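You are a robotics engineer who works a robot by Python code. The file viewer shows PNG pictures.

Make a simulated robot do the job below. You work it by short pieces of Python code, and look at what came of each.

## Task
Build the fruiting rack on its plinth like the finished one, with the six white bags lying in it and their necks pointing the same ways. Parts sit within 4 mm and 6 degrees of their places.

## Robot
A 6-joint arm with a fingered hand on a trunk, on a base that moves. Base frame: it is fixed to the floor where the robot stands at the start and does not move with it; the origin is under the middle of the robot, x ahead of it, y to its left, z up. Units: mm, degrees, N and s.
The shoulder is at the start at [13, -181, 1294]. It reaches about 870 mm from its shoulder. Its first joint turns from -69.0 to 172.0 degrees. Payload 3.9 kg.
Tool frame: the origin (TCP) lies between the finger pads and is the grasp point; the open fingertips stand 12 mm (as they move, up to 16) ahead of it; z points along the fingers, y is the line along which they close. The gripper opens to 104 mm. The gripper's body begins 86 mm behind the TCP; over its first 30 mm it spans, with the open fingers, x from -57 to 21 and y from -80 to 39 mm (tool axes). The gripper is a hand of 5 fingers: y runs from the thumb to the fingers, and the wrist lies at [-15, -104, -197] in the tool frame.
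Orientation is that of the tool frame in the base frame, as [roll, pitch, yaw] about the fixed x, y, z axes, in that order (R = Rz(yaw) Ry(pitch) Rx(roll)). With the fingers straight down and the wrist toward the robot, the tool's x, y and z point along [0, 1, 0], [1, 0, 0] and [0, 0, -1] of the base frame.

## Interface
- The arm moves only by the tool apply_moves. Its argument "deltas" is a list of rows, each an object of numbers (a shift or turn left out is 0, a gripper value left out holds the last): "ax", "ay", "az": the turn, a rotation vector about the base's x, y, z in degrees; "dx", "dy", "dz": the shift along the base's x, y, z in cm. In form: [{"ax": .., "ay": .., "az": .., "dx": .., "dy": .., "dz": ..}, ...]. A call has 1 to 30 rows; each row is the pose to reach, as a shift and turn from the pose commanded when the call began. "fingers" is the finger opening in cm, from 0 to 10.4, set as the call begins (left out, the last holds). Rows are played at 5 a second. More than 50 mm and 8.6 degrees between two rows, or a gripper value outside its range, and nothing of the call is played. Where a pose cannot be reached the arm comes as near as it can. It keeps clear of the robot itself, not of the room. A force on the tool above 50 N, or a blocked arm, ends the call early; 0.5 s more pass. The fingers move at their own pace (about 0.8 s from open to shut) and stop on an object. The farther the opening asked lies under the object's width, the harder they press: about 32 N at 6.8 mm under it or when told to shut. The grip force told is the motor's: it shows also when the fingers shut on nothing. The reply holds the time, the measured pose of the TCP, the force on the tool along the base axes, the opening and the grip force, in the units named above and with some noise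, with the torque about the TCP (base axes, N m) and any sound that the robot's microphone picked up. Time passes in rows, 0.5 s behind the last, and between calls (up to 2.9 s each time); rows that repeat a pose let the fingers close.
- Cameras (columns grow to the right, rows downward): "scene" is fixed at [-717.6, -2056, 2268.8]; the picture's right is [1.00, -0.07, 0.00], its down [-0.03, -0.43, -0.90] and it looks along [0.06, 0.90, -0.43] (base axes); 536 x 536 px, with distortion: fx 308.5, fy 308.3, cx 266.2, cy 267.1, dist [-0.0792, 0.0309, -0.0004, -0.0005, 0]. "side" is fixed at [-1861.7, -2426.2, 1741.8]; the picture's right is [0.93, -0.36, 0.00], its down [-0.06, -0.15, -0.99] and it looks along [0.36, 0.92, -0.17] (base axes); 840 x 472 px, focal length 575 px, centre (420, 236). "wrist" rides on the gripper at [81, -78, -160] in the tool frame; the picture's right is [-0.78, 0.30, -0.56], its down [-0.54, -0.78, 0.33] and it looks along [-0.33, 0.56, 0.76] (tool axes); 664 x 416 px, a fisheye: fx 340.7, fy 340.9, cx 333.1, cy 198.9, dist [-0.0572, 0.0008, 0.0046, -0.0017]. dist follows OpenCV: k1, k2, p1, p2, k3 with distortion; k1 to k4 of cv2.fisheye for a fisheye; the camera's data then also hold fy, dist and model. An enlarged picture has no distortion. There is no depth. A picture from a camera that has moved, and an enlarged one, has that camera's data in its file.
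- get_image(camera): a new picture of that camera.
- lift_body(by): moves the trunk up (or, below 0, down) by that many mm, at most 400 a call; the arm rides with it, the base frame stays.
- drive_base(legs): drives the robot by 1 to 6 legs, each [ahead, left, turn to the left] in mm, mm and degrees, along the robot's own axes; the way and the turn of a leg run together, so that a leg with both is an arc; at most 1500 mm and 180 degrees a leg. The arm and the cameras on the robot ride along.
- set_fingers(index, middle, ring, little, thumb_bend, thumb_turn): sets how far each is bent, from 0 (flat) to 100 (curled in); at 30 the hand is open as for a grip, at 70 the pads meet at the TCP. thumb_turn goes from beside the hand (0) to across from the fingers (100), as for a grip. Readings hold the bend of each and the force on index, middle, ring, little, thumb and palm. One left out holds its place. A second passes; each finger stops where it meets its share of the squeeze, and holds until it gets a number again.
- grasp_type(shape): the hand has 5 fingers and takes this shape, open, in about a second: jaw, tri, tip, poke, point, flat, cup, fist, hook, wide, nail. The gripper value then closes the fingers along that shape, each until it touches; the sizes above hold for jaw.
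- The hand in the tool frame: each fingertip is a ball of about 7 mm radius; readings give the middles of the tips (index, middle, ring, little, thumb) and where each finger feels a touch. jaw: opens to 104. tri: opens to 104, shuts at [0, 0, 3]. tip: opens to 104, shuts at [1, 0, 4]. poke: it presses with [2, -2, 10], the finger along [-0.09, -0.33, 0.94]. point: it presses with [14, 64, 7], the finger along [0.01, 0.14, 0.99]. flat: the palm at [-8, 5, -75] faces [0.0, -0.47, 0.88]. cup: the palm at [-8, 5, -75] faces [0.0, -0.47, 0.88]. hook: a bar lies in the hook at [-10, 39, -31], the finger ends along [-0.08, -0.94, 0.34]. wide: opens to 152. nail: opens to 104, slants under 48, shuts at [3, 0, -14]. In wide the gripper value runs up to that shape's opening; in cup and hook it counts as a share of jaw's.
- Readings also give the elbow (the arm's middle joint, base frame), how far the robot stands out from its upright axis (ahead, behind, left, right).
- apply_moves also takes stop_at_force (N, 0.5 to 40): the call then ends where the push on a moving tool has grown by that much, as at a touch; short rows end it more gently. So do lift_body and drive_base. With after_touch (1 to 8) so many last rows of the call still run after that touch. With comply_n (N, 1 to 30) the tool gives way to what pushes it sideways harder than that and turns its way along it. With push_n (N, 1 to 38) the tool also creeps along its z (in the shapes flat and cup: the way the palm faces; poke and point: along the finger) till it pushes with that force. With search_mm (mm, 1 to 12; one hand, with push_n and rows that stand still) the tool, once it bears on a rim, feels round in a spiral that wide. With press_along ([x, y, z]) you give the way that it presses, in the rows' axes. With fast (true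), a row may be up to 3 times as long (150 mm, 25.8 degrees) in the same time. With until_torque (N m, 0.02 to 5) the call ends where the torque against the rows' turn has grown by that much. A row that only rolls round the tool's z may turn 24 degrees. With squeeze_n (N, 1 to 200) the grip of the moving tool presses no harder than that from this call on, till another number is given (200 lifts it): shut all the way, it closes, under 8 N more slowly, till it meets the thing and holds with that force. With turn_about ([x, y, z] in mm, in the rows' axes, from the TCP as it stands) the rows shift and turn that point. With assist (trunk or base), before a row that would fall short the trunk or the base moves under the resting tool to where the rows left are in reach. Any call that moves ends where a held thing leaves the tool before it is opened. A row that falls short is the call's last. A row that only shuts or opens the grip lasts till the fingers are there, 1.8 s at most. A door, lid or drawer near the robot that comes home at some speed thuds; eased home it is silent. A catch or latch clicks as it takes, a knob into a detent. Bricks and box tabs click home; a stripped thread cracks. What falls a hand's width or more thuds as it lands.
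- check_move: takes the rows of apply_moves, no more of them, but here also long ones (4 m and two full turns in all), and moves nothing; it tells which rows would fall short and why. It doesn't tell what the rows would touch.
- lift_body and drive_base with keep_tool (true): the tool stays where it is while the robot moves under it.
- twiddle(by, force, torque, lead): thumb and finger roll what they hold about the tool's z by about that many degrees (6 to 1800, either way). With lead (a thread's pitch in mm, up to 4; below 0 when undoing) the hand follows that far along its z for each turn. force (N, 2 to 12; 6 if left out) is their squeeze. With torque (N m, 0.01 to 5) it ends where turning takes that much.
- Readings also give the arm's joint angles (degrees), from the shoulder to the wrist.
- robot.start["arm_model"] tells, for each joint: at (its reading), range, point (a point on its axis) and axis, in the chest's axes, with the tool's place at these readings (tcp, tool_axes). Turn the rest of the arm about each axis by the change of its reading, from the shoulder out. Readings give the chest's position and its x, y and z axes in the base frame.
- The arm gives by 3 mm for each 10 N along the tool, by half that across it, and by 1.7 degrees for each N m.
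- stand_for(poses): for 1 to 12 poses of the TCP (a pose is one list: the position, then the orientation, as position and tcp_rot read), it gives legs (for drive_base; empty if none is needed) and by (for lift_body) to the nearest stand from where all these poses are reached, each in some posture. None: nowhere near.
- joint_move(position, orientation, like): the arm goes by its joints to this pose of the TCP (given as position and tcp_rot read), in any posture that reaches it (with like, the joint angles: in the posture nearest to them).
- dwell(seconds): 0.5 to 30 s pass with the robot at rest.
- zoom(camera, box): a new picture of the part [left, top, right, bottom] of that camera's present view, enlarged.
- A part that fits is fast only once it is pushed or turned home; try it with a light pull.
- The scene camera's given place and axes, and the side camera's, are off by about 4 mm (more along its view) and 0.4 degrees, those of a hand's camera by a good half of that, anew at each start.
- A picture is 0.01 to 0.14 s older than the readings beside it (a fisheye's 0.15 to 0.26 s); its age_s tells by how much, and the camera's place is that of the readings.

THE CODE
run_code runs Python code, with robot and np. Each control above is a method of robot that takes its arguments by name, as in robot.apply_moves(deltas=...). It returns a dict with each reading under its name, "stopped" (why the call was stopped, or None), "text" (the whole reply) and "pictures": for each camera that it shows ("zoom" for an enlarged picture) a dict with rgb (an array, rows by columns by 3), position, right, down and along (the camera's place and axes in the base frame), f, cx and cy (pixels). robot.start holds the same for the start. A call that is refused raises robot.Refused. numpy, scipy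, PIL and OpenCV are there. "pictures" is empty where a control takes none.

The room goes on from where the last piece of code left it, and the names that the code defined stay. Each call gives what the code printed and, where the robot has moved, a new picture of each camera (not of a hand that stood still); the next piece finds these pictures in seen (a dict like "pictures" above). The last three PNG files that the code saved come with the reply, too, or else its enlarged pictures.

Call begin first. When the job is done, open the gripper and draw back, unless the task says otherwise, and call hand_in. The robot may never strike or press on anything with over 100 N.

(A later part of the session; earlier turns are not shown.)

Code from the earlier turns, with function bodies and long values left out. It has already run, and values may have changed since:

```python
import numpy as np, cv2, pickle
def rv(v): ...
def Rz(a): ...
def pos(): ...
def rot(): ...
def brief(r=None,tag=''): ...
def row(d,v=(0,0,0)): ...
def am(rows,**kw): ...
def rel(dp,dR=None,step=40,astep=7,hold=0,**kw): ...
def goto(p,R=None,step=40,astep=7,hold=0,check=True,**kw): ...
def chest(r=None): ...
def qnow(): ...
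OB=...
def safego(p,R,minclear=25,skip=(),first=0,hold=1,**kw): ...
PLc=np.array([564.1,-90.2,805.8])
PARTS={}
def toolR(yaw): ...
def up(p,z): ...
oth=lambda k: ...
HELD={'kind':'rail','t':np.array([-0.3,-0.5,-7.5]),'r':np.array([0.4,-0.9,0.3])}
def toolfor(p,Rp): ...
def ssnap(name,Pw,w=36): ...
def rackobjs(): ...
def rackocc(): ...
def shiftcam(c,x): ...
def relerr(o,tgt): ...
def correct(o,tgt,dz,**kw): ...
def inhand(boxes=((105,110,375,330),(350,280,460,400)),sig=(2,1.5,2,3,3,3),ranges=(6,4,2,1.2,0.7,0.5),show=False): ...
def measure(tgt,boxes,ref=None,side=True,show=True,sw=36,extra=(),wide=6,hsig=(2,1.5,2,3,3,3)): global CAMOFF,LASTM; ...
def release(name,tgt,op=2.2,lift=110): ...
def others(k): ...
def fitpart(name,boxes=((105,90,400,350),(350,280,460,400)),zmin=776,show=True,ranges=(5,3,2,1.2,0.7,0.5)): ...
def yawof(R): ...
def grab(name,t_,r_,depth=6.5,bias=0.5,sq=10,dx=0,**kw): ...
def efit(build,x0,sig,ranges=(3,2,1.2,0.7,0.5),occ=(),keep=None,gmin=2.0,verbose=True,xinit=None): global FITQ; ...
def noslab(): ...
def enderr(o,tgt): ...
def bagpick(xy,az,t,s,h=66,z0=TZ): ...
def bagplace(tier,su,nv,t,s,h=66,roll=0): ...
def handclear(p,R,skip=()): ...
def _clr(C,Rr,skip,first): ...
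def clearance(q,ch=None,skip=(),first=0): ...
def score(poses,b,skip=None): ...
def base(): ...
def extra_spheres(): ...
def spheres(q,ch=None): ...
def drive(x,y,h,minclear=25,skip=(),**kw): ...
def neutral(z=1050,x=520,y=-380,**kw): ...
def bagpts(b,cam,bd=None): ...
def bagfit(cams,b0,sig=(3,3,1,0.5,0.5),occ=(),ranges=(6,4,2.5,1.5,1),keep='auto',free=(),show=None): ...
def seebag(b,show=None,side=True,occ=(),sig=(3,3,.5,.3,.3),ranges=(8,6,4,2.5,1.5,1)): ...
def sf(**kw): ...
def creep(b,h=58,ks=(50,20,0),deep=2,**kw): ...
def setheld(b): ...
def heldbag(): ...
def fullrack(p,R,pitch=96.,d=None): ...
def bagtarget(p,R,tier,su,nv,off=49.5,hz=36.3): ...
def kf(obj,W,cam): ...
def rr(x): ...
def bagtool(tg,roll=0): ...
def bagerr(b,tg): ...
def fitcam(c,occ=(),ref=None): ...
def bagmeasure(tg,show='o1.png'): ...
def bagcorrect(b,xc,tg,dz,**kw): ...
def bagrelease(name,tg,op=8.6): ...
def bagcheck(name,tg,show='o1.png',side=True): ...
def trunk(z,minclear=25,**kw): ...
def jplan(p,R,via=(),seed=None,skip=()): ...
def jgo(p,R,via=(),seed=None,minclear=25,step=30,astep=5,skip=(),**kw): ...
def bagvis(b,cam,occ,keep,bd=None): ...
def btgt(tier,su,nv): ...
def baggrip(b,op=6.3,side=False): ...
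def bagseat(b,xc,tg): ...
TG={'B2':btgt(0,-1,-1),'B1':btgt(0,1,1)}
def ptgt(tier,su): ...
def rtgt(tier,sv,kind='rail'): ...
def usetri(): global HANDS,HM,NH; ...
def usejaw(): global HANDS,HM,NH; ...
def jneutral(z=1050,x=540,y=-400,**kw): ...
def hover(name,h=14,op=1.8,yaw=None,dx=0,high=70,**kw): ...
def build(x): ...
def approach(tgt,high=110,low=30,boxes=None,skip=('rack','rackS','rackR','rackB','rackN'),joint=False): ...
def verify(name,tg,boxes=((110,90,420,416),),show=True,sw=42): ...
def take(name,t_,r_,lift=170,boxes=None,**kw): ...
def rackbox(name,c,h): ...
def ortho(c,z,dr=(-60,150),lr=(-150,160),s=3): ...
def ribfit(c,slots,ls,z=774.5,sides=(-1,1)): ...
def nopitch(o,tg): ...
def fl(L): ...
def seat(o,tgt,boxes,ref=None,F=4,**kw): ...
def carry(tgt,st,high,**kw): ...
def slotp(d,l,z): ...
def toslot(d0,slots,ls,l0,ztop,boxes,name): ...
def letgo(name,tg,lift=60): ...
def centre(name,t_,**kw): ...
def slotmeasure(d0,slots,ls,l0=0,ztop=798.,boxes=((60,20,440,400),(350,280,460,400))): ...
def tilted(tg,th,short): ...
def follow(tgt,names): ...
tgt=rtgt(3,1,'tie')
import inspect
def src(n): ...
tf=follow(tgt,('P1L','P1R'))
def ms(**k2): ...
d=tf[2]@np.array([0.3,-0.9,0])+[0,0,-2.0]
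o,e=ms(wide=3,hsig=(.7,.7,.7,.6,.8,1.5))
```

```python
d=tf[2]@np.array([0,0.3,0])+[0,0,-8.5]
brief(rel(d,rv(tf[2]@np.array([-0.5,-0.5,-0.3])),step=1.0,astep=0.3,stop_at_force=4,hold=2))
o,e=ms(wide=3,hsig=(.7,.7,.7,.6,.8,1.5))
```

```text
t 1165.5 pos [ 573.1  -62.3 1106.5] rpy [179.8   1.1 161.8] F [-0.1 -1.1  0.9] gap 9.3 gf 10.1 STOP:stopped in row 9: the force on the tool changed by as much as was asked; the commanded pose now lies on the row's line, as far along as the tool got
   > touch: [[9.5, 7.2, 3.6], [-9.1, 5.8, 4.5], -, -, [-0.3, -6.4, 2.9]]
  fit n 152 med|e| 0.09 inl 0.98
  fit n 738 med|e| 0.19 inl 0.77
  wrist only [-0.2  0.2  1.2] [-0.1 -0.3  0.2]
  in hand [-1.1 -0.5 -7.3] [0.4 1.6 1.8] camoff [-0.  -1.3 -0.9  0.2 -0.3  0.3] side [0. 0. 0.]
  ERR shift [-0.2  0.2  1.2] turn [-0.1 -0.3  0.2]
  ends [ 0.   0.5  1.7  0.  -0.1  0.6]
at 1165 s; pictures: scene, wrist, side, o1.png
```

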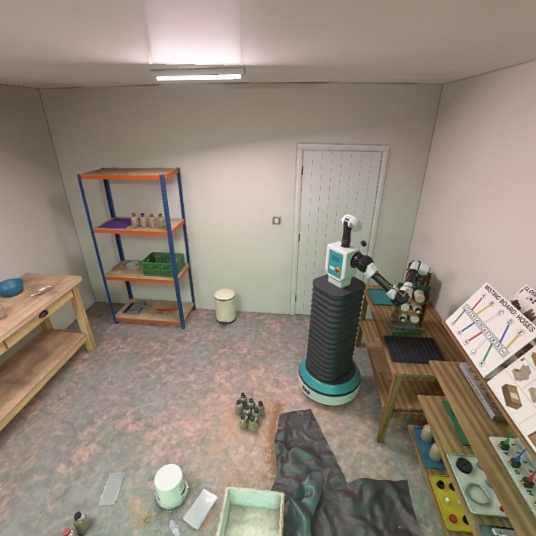

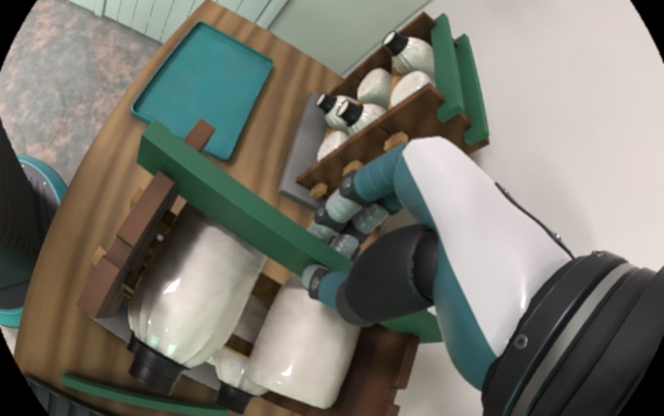

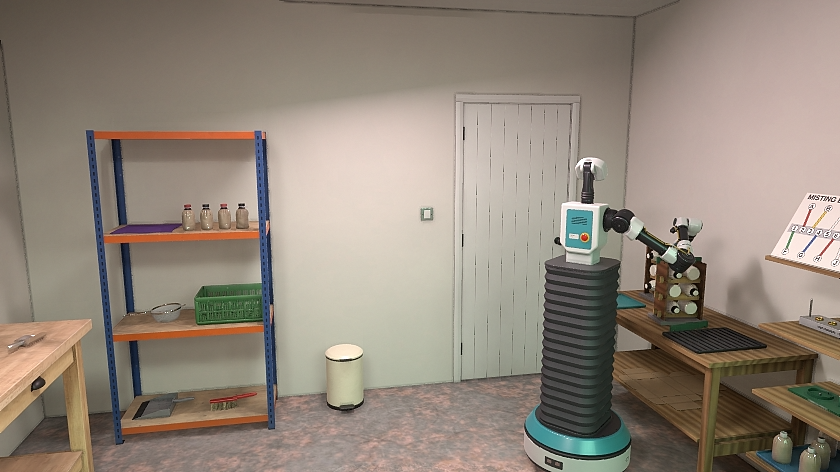

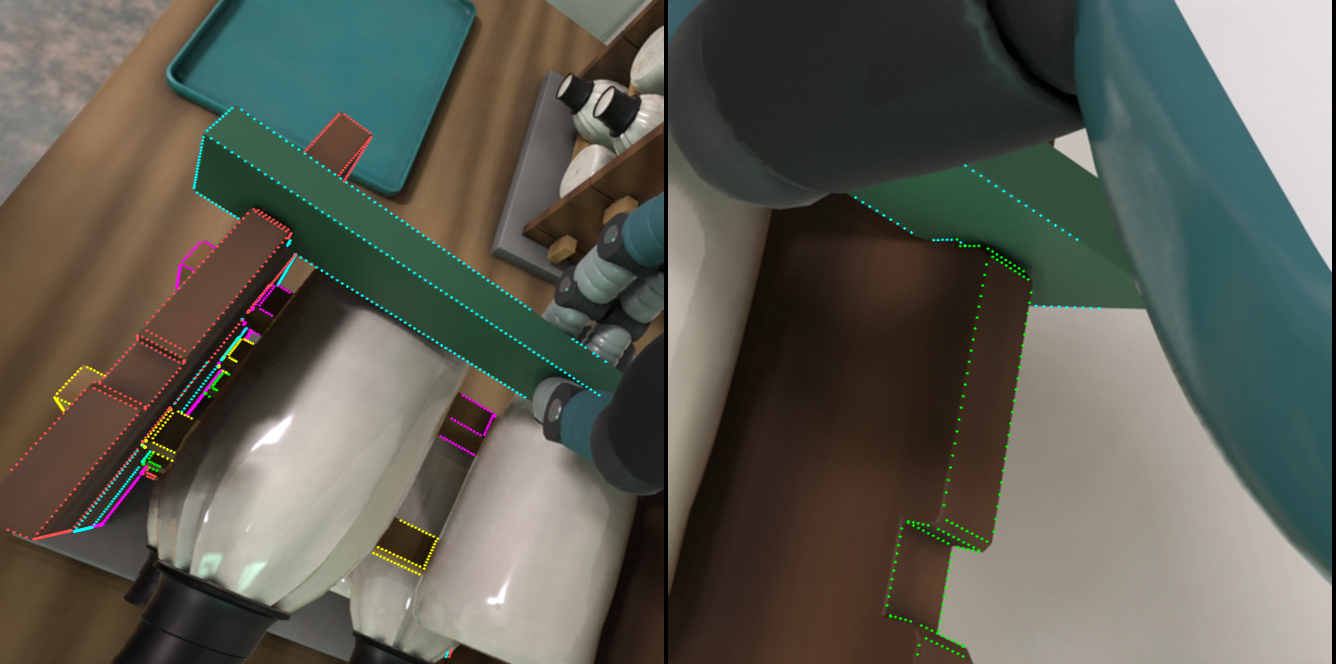

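```python
brief(rel([0,0,-2],step=0.7,stop_at_force=3,hold=1))
release('T1',tgt,lift=70); HELD['kind']=None; TG['T1']=tgt
robot.dwell(seconds=0.5)
verify('T1',tgt)
rackbox('rackT',PLc+[0,0,289],[123,34,17]); SK=tuple(k for k in OB if k.startswith('rack')); print(SK)
```

```text
t 1167.0 pos [ 573.1  -61.9 1106.6] rpy [179.7   0.9 161.8] F [0.2 0.1 1.1] gap 8.5 gf 10.0 STOP:stopped in row 4: the force on the tool changed by as much as was asked; the commanded pose now lies on the row's line, as far along as the tool got
   > touch: [[9.4, 6.5, 4.3], [-9.1, 5.9, 3.5], -, -, [0.1, -6.7, 2.7]]
 t 1168.6 pos [ 573.1  -62.  1106.2] rpy [179.7   1.1 161.8] F [-0.2  0.  -0.4] gap 22.3 gf 0.1 
 t 1169.8 pos [ 575.1  -63.2 1125. ] rpy [179.7   1.1 161.8] F [-0.3  0.5  0.5] gap 22.3 gf 0.2 
 t 1170.5 pos [ 574.6  -61.1 1176.5] rpy [179.7   1.1 161.8] F [0.7 0.  0.6] gap 22.3 gf 0.0 
  fit n 1046 med|e| 0.25 inl 0.65
  fit n 1974 med|e| 0.20 inl 0.69
  VERIFY T1 shift [ 0.3 -0.1  0.2] turn [-0.3 -0.1  0.1]
('rack', 'rackS', 'rackR', 'rackB', 'rackP', 'rackP2', 'rackR1', 'rackB1', 'rackP1f', 'rackP1n', 'rackR2', 'rackB2', 'rackP2f', 'rackP2n', 'rackn0', 'racks0', 'rackn1', 'racks1', 'rackn2', 'racks2', 'rackn3', 'racks3', 'rackn4', 'racks4', 'rackn5', 'racks5', 'rackT')
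at 1171 s; pictures: scene, wrist, side, o1.png
```

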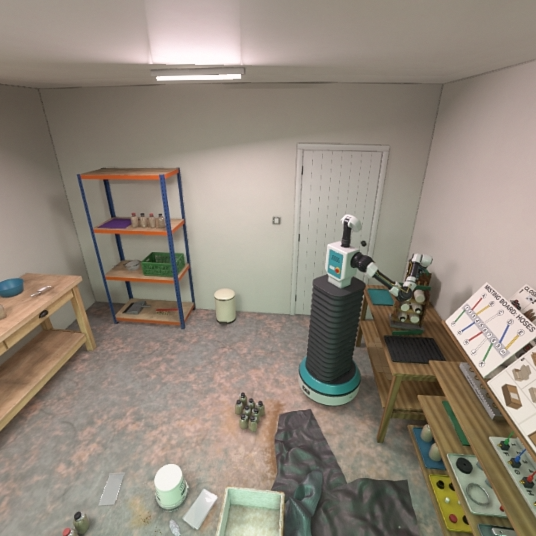

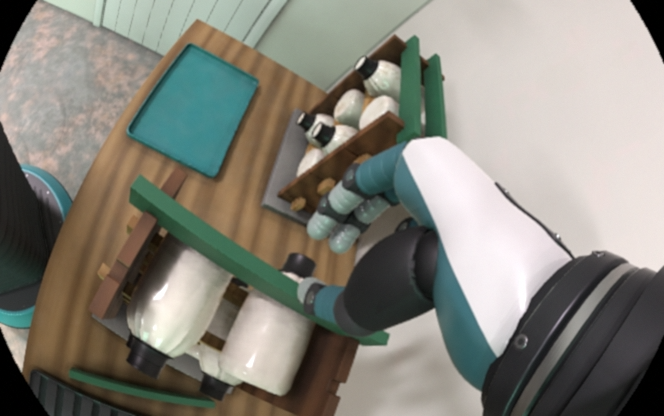

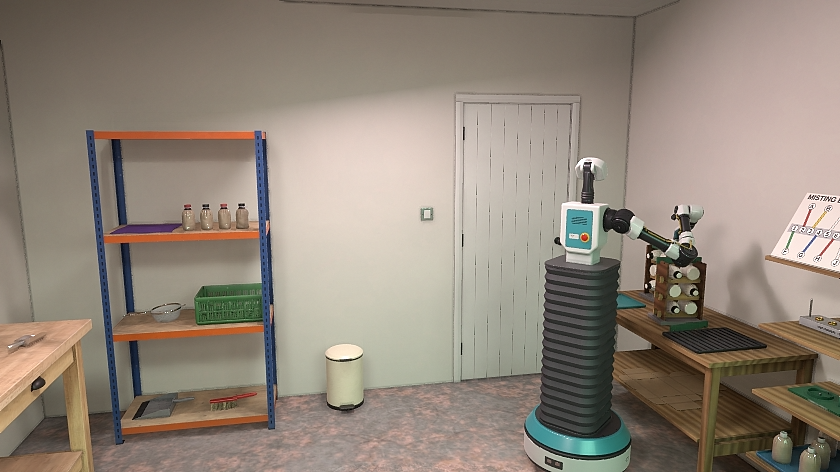

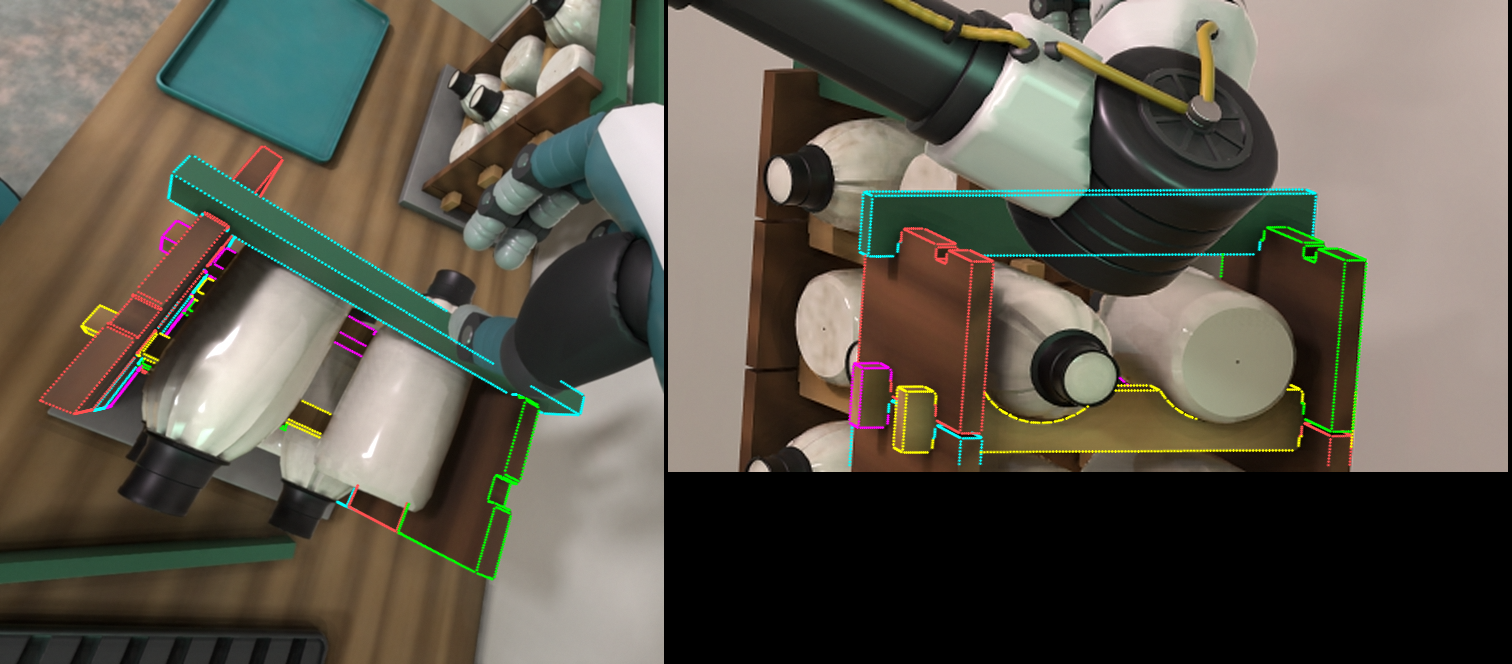

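```python
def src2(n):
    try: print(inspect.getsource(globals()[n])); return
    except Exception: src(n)
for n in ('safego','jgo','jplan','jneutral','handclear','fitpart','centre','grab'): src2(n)
```

```text
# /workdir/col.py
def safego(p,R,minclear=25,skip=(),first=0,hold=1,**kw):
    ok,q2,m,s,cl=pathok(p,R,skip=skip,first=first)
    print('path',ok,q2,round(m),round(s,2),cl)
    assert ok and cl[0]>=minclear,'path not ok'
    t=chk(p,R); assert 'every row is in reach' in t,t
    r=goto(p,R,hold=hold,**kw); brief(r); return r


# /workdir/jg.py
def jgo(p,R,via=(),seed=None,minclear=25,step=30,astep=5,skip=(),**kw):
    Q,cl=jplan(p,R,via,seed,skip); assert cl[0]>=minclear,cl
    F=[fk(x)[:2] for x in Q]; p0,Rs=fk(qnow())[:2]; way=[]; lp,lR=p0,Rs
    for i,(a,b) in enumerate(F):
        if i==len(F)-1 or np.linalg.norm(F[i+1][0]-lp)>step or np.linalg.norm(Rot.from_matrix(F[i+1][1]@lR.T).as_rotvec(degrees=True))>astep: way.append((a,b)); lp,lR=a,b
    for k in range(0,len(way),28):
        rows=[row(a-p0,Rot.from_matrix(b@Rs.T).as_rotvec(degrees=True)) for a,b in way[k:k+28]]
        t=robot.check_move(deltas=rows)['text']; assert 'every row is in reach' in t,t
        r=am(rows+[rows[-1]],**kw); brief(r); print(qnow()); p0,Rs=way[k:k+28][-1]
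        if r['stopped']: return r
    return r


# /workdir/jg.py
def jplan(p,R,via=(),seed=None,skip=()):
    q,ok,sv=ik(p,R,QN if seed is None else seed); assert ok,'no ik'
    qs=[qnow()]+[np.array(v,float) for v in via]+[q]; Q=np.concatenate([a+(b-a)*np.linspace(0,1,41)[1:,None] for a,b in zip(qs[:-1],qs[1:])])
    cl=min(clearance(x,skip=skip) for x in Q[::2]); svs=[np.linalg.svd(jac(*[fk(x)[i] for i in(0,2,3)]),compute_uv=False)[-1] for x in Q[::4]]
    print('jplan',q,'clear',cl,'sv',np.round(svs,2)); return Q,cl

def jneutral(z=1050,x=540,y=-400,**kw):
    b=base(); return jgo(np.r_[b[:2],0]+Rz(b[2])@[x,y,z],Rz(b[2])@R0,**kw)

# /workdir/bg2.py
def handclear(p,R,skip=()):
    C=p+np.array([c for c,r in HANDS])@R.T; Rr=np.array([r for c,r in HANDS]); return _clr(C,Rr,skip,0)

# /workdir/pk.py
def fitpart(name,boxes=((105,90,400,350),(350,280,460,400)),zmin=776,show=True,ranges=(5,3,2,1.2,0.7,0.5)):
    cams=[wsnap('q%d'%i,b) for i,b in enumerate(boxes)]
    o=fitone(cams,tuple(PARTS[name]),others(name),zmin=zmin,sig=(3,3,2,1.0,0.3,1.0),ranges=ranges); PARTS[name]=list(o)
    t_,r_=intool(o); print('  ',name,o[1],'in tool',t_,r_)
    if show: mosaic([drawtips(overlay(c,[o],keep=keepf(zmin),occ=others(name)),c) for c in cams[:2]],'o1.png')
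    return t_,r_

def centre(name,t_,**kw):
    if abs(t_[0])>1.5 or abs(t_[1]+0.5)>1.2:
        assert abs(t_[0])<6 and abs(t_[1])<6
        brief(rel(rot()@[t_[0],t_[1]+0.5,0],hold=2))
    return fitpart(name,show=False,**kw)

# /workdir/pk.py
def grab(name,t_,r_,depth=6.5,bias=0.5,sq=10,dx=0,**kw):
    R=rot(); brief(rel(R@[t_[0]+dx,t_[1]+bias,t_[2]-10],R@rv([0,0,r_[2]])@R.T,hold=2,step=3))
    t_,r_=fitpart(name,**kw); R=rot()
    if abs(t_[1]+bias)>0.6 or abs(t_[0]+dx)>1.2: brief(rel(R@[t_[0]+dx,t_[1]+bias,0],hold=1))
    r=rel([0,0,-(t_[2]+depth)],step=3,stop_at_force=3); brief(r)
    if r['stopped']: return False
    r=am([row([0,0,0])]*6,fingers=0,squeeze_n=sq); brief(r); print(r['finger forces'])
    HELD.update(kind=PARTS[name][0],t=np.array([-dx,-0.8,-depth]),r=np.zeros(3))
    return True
at 1171 s; pictures: none, as the robot has not moved
```

```python
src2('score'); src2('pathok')
k,c,Rp=PARTS['T2']; 
if abs(yawof(Rp))<90: PARTS['T2']=['tie',c,Rz(180)@Rp]
print(yawof(PARTS['T2'][2]))
Rg=toolR(178.6); ax=Rg[:,0]
for tilt in (8,10,12,15):
    R=rv(ax*-tilt)@Rg
    print(tilt,R[:,2])
    for p in ([505,-330,980],[505,-290,880],[505,-250,840],[505,-234,815],[505,-230,805],[505,-230,787]):
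        print('   ',p,handclear(np.array(p,float),R,skip=('table','tray')),handclear(np.array(p,float),R,skip=SK+('table',)))
print(OB['tray'],OB['rackn0'],OB['racks0'])
```

```text
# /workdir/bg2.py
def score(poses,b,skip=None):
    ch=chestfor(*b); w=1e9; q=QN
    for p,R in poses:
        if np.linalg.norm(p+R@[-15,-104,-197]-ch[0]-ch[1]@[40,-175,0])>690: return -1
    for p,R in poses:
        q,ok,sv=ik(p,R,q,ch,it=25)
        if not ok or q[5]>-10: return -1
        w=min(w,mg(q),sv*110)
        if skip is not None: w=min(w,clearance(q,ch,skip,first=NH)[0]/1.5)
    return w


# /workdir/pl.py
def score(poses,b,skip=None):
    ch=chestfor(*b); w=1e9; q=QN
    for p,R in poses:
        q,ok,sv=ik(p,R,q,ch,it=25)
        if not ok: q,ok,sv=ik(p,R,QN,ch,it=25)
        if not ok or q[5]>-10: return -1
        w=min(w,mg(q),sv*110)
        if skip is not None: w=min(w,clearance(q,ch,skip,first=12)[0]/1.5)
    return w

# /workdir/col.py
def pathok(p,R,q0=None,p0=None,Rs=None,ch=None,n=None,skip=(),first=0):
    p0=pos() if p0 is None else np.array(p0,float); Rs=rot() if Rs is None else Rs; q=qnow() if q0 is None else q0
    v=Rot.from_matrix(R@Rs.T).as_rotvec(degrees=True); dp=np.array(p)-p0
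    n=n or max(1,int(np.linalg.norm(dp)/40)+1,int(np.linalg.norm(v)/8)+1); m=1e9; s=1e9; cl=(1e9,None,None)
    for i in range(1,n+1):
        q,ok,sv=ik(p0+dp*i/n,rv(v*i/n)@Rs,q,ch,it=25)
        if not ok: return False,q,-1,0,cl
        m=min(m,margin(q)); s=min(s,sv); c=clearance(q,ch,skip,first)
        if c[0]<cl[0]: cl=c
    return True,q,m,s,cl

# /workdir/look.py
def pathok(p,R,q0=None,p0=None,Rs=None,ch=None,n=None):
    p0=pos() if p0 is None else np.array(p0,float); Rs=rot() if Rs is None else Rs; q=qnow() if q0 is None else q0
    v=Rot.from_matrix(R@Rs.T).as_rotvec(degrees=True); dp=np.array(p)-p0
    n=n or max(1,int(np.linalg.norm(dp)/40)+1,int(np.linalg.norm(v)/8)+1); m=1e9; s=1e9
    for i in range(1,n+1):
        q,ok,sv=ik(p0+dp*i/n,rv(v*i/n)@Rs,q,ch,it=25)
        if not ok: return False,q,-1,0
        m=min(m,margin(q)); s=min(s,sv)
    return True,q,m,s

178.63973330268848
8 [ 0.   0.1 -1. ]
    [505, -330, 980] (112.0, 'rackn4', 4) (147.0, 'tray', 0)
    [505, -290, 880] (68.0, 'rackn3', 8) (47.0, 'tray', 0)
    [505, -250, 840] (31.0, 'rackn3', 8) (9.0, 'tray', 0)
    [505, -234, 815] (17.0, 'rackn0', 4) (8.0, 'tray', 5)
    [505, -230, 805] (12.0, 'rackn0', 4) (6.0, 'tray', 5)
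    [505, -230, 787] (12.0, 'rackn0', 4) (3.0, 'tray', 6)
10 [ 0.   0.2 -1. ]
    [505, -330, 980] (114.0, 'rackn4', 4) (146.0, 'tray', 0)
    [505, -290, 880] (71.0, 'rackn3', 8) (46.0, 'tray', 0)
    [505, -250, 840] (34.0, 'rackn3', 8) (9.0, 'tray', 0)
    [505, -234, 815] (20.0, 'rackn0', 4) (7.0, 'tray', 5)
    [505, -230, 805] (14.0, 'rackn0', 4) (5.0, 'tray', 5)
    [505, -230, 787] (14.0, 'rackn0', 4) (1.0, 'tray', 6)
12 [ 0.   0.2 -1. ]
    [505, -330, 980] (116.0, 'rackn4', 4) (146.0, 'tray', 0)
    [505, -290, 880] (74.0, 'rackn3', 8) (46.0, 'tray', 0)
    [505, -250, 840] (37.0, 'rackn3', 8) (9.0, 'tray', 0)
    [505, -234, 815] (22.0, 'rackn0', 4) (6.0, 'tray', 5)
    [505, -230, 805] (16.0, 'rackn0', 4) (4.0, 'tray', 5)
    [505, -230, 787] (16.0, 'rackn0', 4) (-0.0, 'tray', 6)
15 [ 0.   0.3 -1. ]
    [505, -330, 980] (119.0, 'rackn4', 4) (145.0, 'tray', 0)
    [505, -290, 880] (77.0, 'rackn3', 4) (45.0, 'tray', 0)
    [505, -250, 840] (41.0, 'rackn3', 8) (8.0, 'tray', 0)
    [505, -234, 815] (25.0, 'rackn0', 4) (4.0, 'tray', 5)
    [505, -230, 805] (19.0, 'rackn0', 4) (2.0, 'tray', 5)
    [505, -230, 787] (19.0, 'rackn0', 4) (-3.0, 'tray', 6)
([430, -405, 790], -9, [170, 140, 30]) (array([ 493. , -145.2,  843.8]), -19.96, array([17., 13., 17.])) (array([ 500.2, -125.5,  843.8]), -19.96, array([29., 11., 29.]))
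at 1171 s; pictures: none, as the robot has not moved
```

```python
OB['tray']=([430,-405,770],-9,[170,140,10])
RT=rv(ax*-11)@Rg
poses=[(np.array(p,float),RT) for p in ([505,-330,980],[505,-290,880],[505,-250,840],[505,-230,805],[505,-230,787])]
t2=rtgt(3,-1,'tie'); print(t2)
Rpl=toolR(160.04); 
pp=[(t2[1]+[0,0,h],Rpl) for h in (70,30,-6)]
Rplt=rv(Rpl[:,0]*-11)@Rpl
ppt=[(t2[1]+[0,0,h],Rplt) for h in (70,30,-6)]
for st in [(-2,-50,h,z) for h in (0,15,30,40) for z in (1200,1280,1350)]+[(-75,0,30,1350),(-134,-50,38,1350),(0,9,30,1350),(0,9,15,1350),(0,9,15,1280)]:
    print(st,round(score(poses,st,skip=()),1),round(score(pp,st,skip=()),1),round(score(ppt,st,skip=()),1))
print(chest(),qnow())
```

```text
('tie', array([ 554.5, -116.5, 1111.8]), array([[-0.9, -0.3,  0. ],
       [ 0.3, -0.9,  0. ],
       [ 0. ,  0. ,  1. ]]))
(-2, -50, 0, 1200) -1 -1 -1
(-2, -50, 0, 1280) 3.0 -1 -1
(-2, -50, 0, 1350) -1 -1 2.1
(-2, -50, 15, 1200) 20.6 -1 -1
(-2, -50, 15, 1280) 24.0 -1 5.2
(-2, -50, 15, 1350) 21.8 -1 11.8
(-2, -50, 30, 1200) -1 -1 9.0
(-2, -50, 30, 1280) -1 12.7 0.0
(-2, -50, 30, 1350) -1 18.7 0.0
(-2, -50, 40, 1200) -1 -1 -1
(-2, -50, 40, 1280) -1 -1 -1
(-2, -50, 40, 1350) -1 -1 -1
(-75, 0, 30, 1350) -1 18.6 18.3
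(-134, -50, 38, 1350) -1 19.1 19.2
(0, 9, 30, 1350) -1 -1 -1
(0, 9, 15, 1350) 14.1 1.5 19.0
(0, 9, 15, 1280) 21.1 -1 11.5
(array([ -20.1,   -9.7, 1346. ]), array([[ 0.9, -0.5,  0. ],
       [ 0.5,  0.9, -0. ],
       [-0. ,  0. ,  1. ]])) [ 29.5  53.4   0.  114.1  77.1 -94.9 -12.6]
at 1171 s; pictures: none, as the robot has not moved
```

```python
safego(up(pos(),35),rot(),skip=SK,step=20)
drive(-2,-50,15)
jgo(np.array([505,-340,1120.]),RT,minclear=25)
safego(np.array([505,-330,980.]),RT,step=30,fingers=1.8,hold=2)
```

```text
path True [ 34.8  54.2   0.  112.9  80.  -98.7 -11.3] 16 0.2 (232.0, 'model', 3)
 t 1172.1 pos [ 575.9  -62.1 1210.1] rpy [179.7   1.1 161.8] F [ 0.1 -0.1  0.8] gap 22.3 gf 0.1 
drive ((89.0, 'rackT', 1), 'turn first')
 t 1174.8 pos [ 536.3 -266.8 1208.4] rpy [179.7   1.1 146.8] F [ 0.3 -0.9  0. ] gap 22.3 gf 0.1 
base [-0.5, -51.6, 15.4]
jplan [ 19.2  68.3   0.   91.7 113.8 -90.3 -63.3] clear (139.0, 'rackP2f', 3) sv [0.2 0.2 0.2 0.2 0.2 0.2 0.2 0.2 0.2 0.2]
 t 1176.7 pos [ 505.1 -346.8 1117.8] rpy [168.8   0.1 178.8] F [ 0.1  0.2 -0.5] gap 22.3 gf 0.0 
[ 19.2  68.4   0.   91.8 113.8 -90.4 -63.4]
path True [ 13.5  53.8   0.   84.3  99.6 -88.  -74.6] 26 0.19 (115.0, 'rackn4', 4)
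 t 1178.3 pos [ 505.3 -328.5  979.6] rpy [168.9   0.  178.7] F [0.3 0.3 0.1] gap 17.0 gf 0.0
at 1178 s; pictures: scene, wrist, side
```

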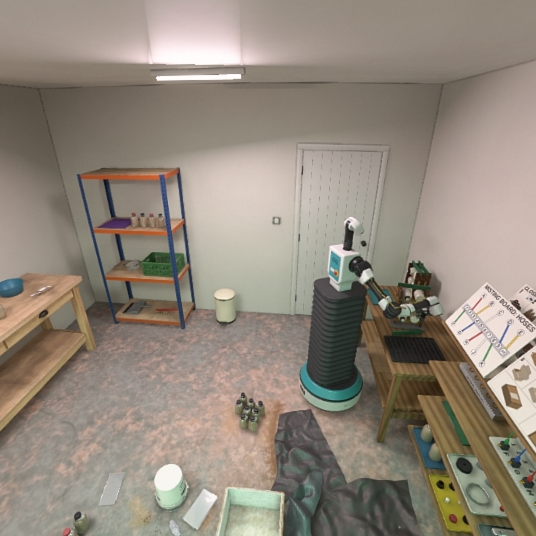

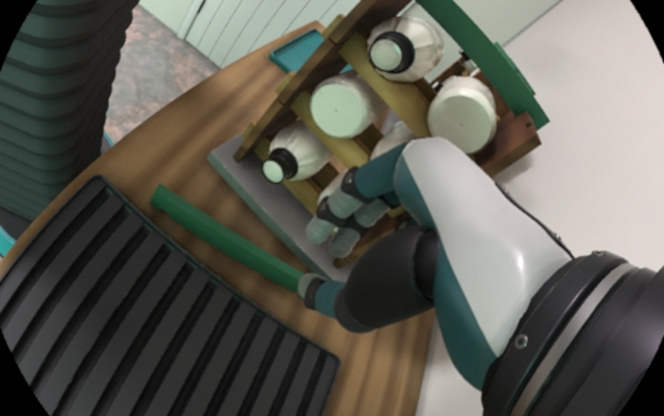

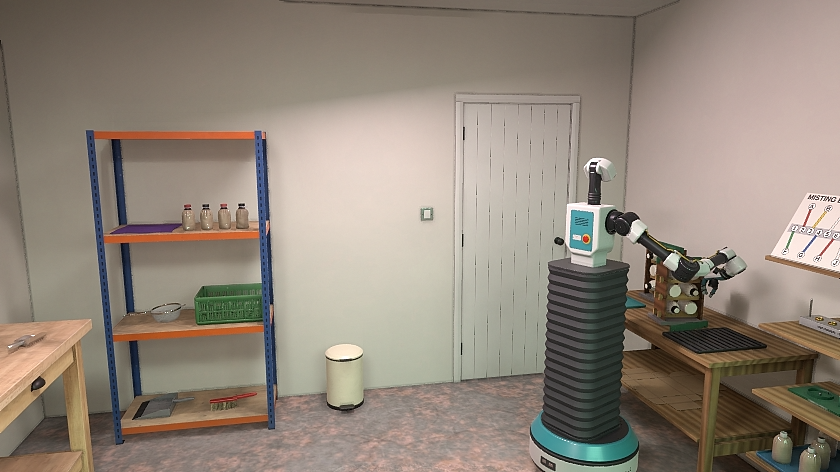

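```python
safego(np.array([505,-290,880.]),RT,step=25,hold=1,minclear=25)
safego(np.array([505,-255,842.]),RT,step=10,hold=3,minclear=20,stop_at_force=4)
t_,r_=fitpart('T2',zmin=766)
```

```text
path True [ 15.   39.2   0.   74.7  85.4 -86.8 -83.2] 27 0.26 (72.0, 'rackn3', 8)
 t 1180.5 pos [ 505.7 -293.2  880.1] rpy [169.2  -0.3 178.2] F [-0.1 -0.4  0.4] gap 17.0 gf 0.1 
path True [ 16.5  32.3   0.   70.7  78.8 -85.2 -85.7] 29 0.27 (39.0, 'rackn3', 8)
 t 1183.4 pos [ 505.5 -253.1  841.3] rpy [169.1   0.2 178.7] F [-0.9  0.  -0.1] gap 17.0 gf 0.0 
  fit n 145 med|e| 0.14 inl 1.00
  d [-0.8 -0.3  0.7 -1.1 -0.2  0. ] sd [0.2 0.3 0.4 0.4 0.2 0.2]
   T2 [ 505.5 -229.4  794.7] in tool [ 0.7 14.5 50.2] [9.8 0.4 0.1]
at 1183 s; pictures: scene, wrist, side, o1.png
```

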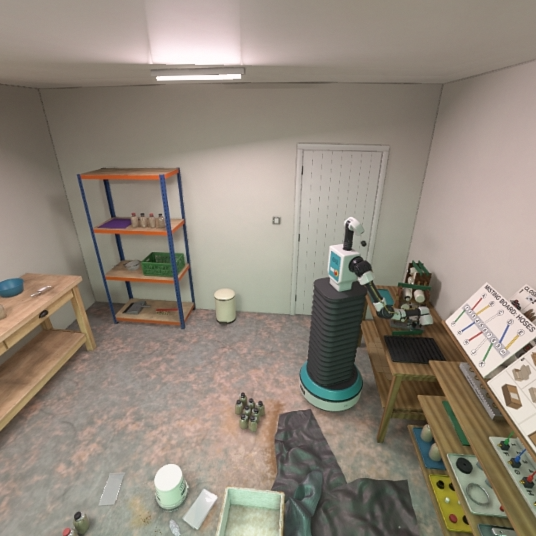

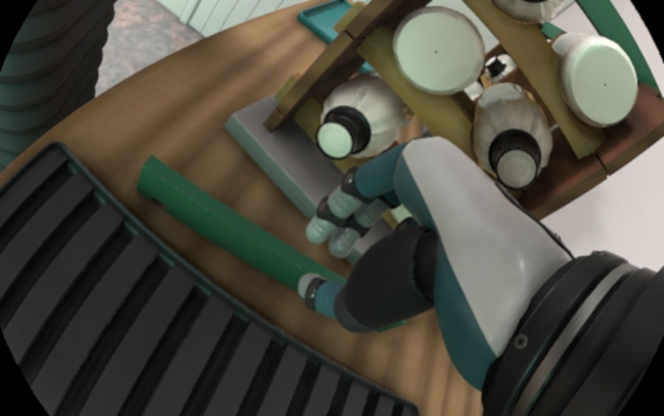

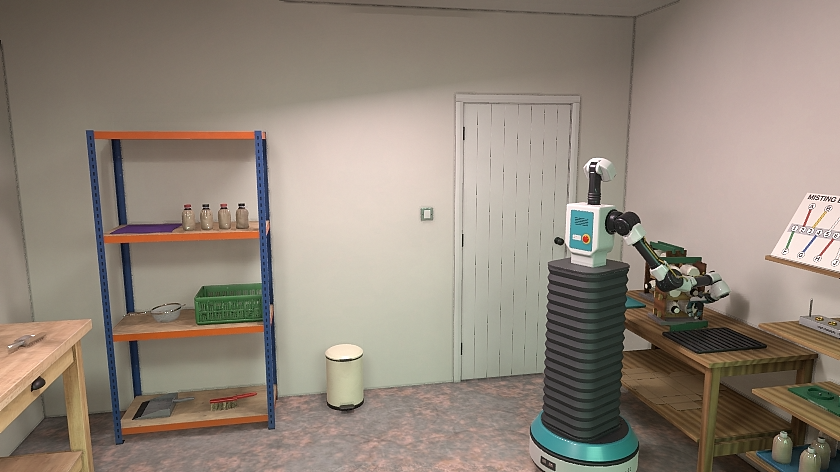

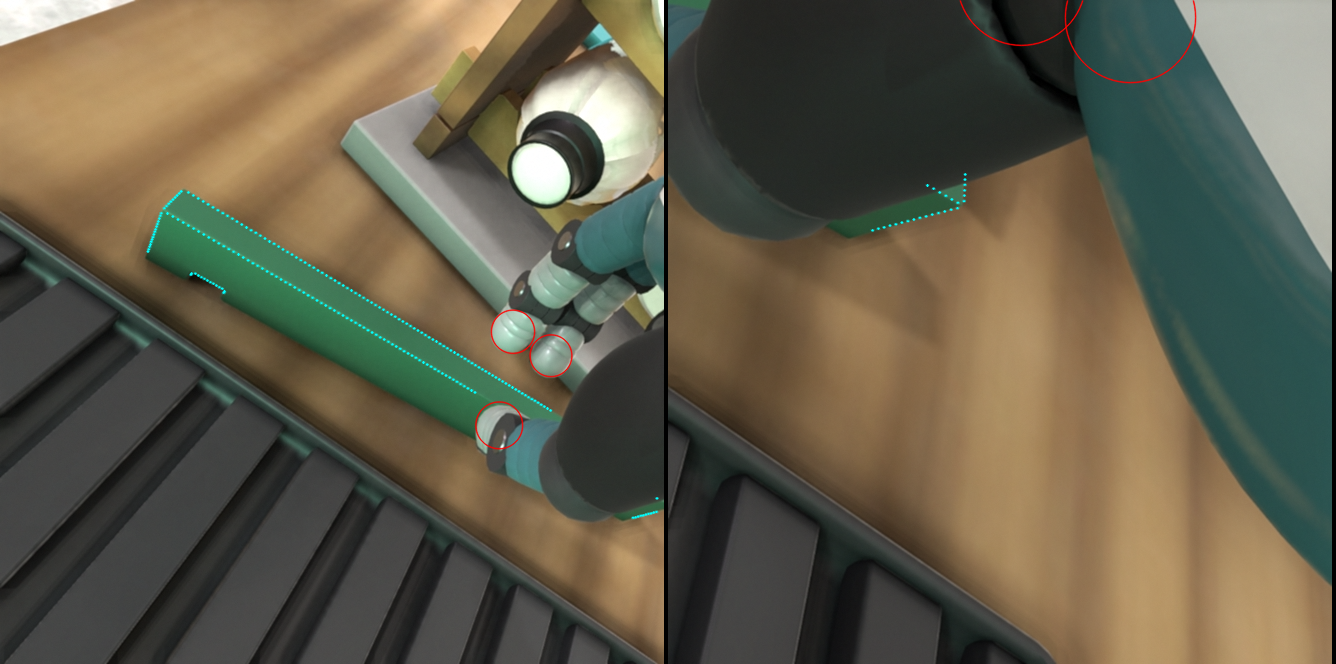

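```python
c=PARTS['T2'][1]
r=goto(np.array([c[0],c[1]-0.7,c[2]+17]),RT,step=5,hold=3,stop_at_force=3,fingers=2.1); brief(r)
t_,r_=fitpart('T2',zmin=766)
print(PARTS['T2'][1]-pos(), r['text'][-900:])
```

```text
t 1185.8 pos [ 506.  -232.1  811.7] rpy [169.    0.1 178.7] F [-0.2  0.4 -0.8] gap 20.6 gf 0.1 
  fit n 159 med|e| 0.12 inl 0.99
  d [-0.   1.1 -0.2  0.2 -0.2  0.1] sd [0.2 0.3 0.4 0.4 0.2 0.1]
   T2 [ 505.5 -230.5  794.5] in tool [ 0.6 -1.7 17.2] [10.1  0.5  0. ]
[ -0.5   1.6 -17.2] clock: 1185.8
position: [506.0, -232.1, 811.7]
tcp_rot: [169.0, 0.1, 178.7]
force: [-0.2, 0.4, -0.8]
mean force: [0.34, 0.02, 0.15]
torque: [-0.02, -0.01, 0.0]
finger_gap: 20.6
finger_force: 0.1
shape: tri
bend: [62.0, 62.0, 95.0, 96.0, 62.0, 100.0]
finger forces: [0.1, 0.0, 0.1, 0.1, 0.0, 0.0]
fingertips: [[9.1, 17.9, 4.2], [-8.8, 17.1, 4.0], [-25.2, -7.0, -54.7], [-35.8, -7.5, -61.7], [-0.2, -18.7, 2.9]]
joint angles: [18.3, 27.3, 0.0, 66.3, 73.8, -83.5, -88.5]
elbow: [215.8, -337.6, 1077.1]
joints allow a turn about the tool's z of: [260.0, -40.0]
trunk travel left (down, up): [-449.0, 8.0]
robot x, y, heading: [-0.5, -51.4, 15.4]
stands out: [502.0, 318.0, 295.0, 500.0]
chest position: [-27.1, -63.8, 1345.5]
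chest axes: [[0.965, 0.2621, -0.0011], [-0.2621, 0.965, 0.0032], [0.0019, -0.0028, 1.0]]
at 1186 s; pictures: scene, wrist, side, o1.png
```

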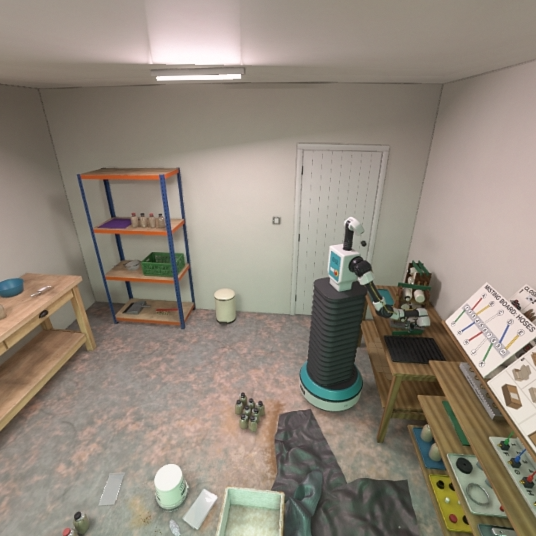

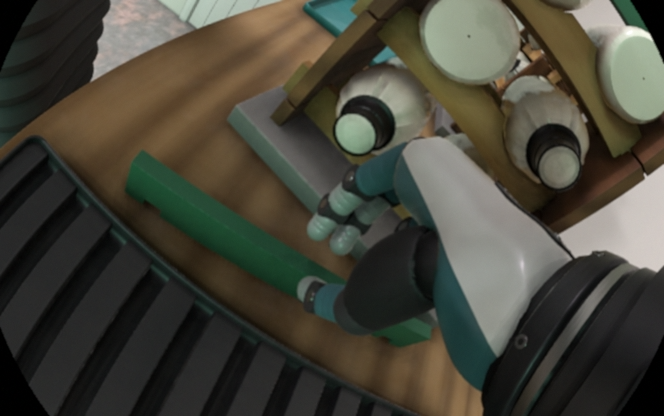

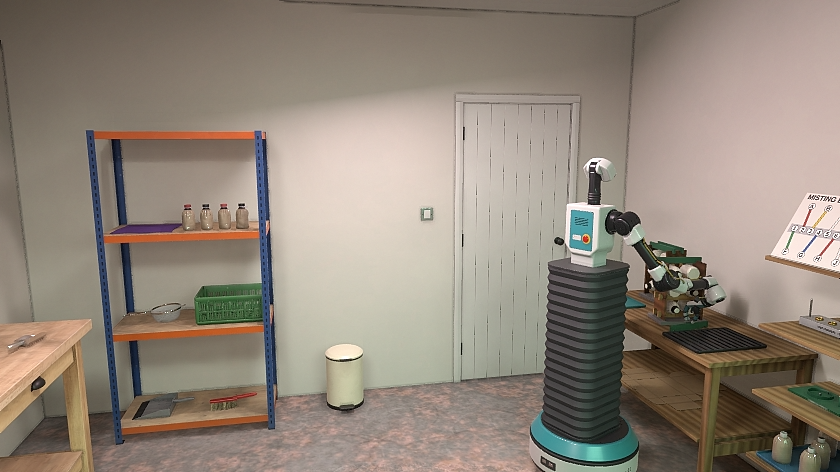

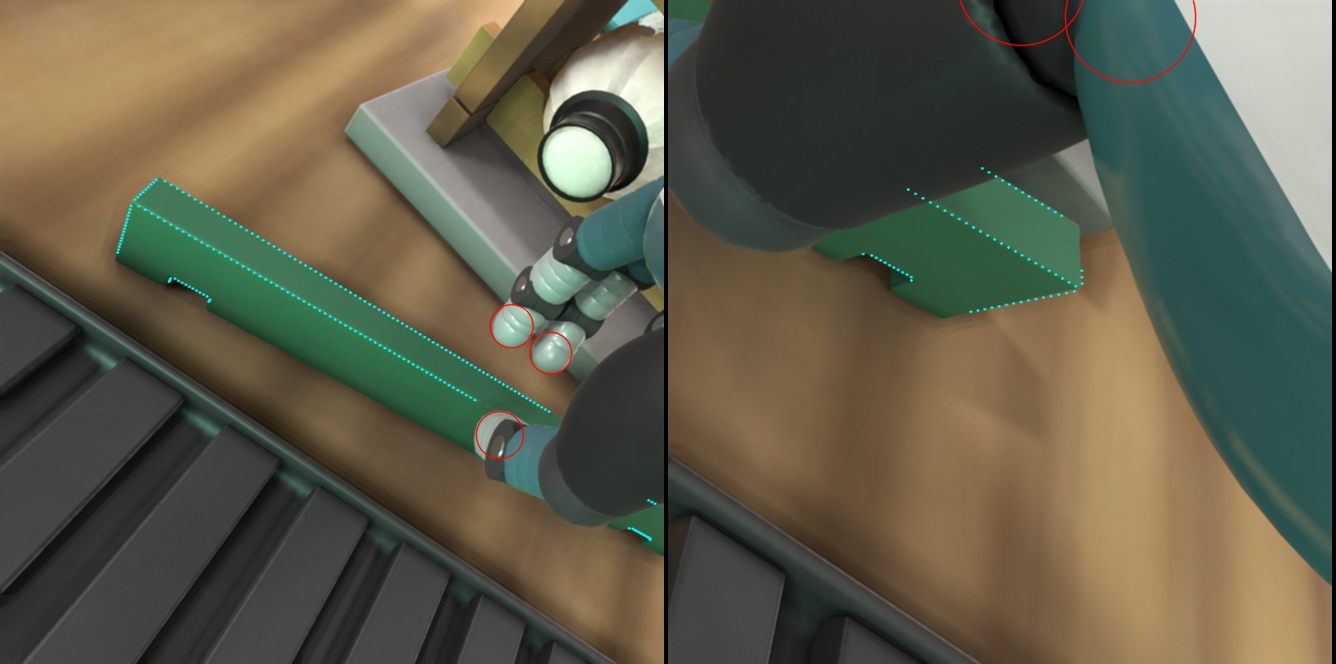

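```python
brief(rel([-0.3,1.1,-7],step=3,hold=1,stop_at_force=3))
t_,r_=fitpart('T2',zmin=766,show=False); dd=PARTS['T2'][1]-pos(); print(dd)
r=rel([0,np.clip(dd[1]-0.3,-1.5,1.5),dd[2]-7.5],step=3,stop_at_force=3,hold=2); brief(r)
t_,r_=fitpart('T2',zmin=766); dd=PARTS['T2'][1]-pos(); print(dd, r['finger forces'])
```

```text
t 1186.8 pos [ 503.9 -229.5  804.8] rpy [169.   -0.1 178.7] F [-0.1  1.1 -0.2] gap 20.6 gf 0.0 
  fit n 144 med|e| 0.09 inl 0.98
  d [ 0.9 -0.2 -0.4 -0.2 -0.2  0.1] sd [0.3 0.3 0.5 0.4 0.2 0.1]
   T2 [ 504.6 -230.2  794.1] in tool [-0.7 -2.7 10.4] [ 9.9  0.5 -0.1]
[  0.7  -0.7 -10.7]
 t 1188.8 pos [ 504.  -231.5  787.1] rpy [169.    0.  178.7] F [-0.6 -0.5 -0.7] gap 20.6 gf 0.0 
  fit n 111 med|e| 0.05 inl 0.99
  d [-1.5 -0.1  1.  -0.  -0.   0. ] sd [0.3 0.4 0.5 0.4 0.2 0.2]
   T2 [ 506.1 -230.1  795.1] in tool [-2.1  3.  -7.6] [ 9.8  0.6 -0.1]
[2.1 1.4 8. ] [0.0, 0.0, 0.0, 0.0, 0.1, 0.0]
at 1189 s; pictures: scene, wrist, side, o1.png
```

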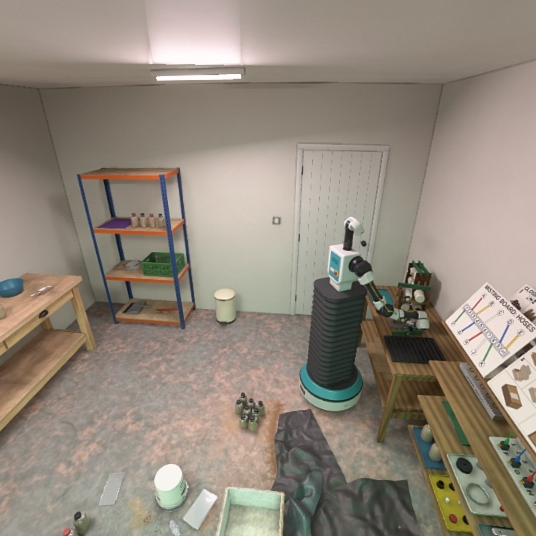

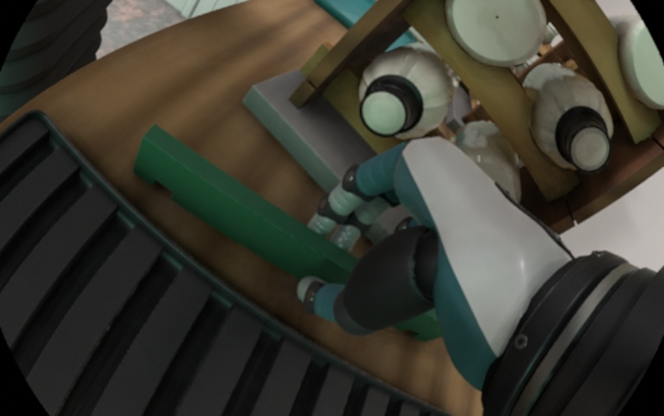

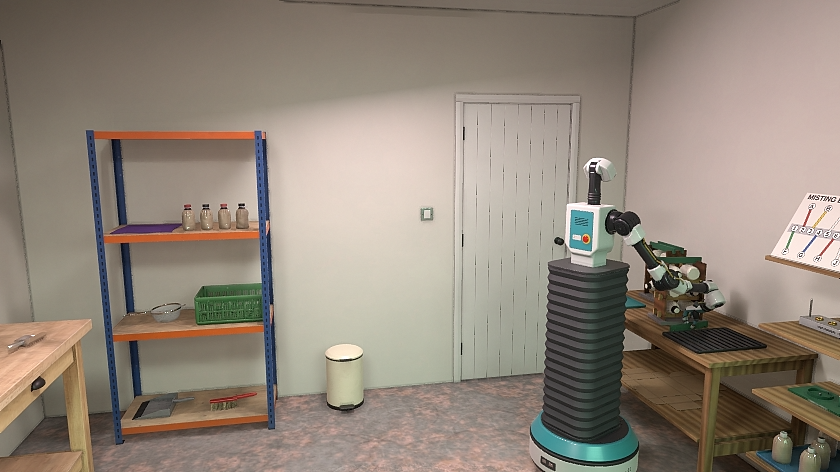

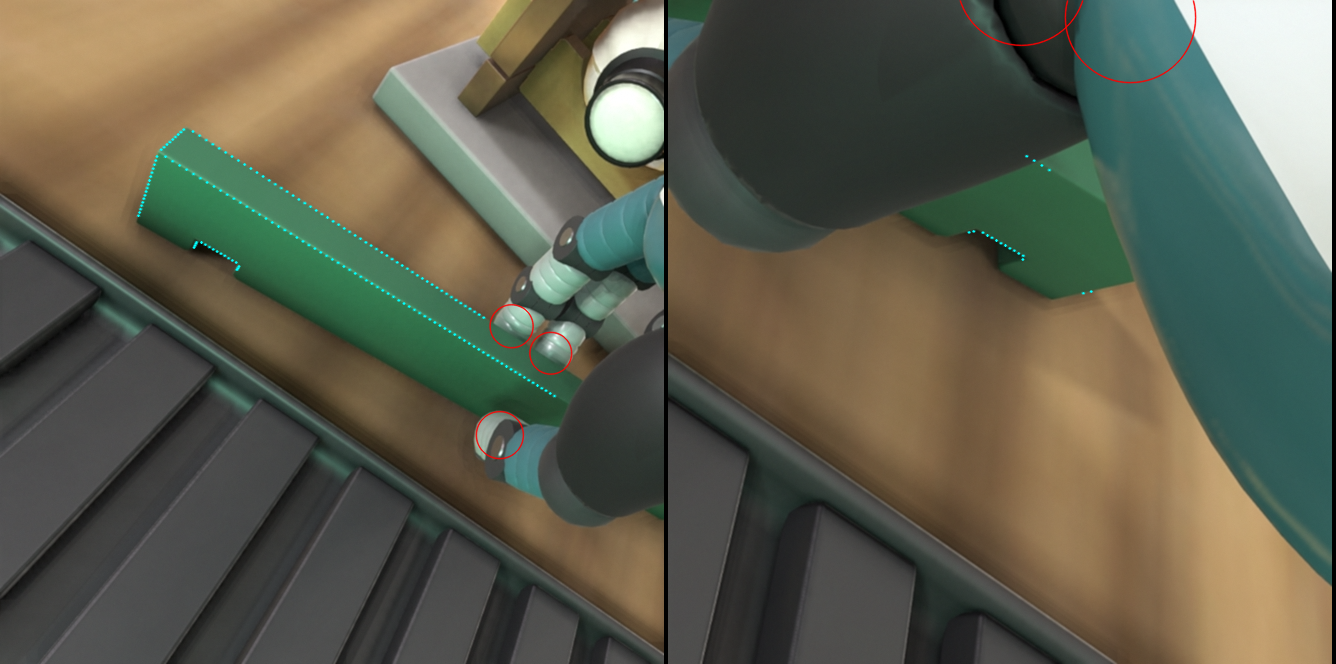

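```python
brief(rel([1.0,1.0,0],hold=1))
r=am([row([0,0,0])]*6,fingers=0,squeeze_n=12); brief(r); print(r['finger forces'])
HELD.update(kind='tie',t=np.array([-1.0,1.0,-7.6]),r=np.array([7.,0.5,0]))
o=inhand(show=False)
r=rel([0,-3,28],step=5,hold=2,stop_at_force=5); brief(r)
o=inhand(show=True); print(o[1])
```

```text
t 1189.6 pos [ 504.8 -230.6  786. ] rpy [169.   -0.1 178.8] F [ 0.5 -0.6  0.4] gap 20.6 gf 0.1 
 t 1192.0 pos [ 505.  -230.4  786. ] rpy [169.    0.  178.7] F [ 0.6 -0.5  0.1] gap 7.9 gf 11.5 
   > touch: [[8.7, 4.8, 2.5], [-8.4, 5.9, 2.6], -, -, [-0.3, -6.2, 3.0]]
[5.7, 5.2, 0.1, 0.1, 10.9, 0.0]
  fit n 171 med|e| 0.06 inl 0.99
  in hand [-0.2 -0.2 -9.4] [ 5.   0.7 -1.3]
 t 1194.0 pos [ 504.2 -232.3  814.6] rpy [169.   -0.1 178.7] F [-0.8 -0.1 -0.9] gap 7.9 gf 12.3 
   > touch: [[9.5, 4.7, 3.7], [-7.9, 5.9, 2.4], -, -, [0.2, -5.7, 3.4]]
  fit n 171 med|e| 0.05 inl 0.99
  in hand [-0.2 -0.3 -9.5] [ 4.7  0.7 -1.3]
[ 504.4 -234.4  823.8]
at 1194 s; pictures: scene, wrist, side, o1.png
```

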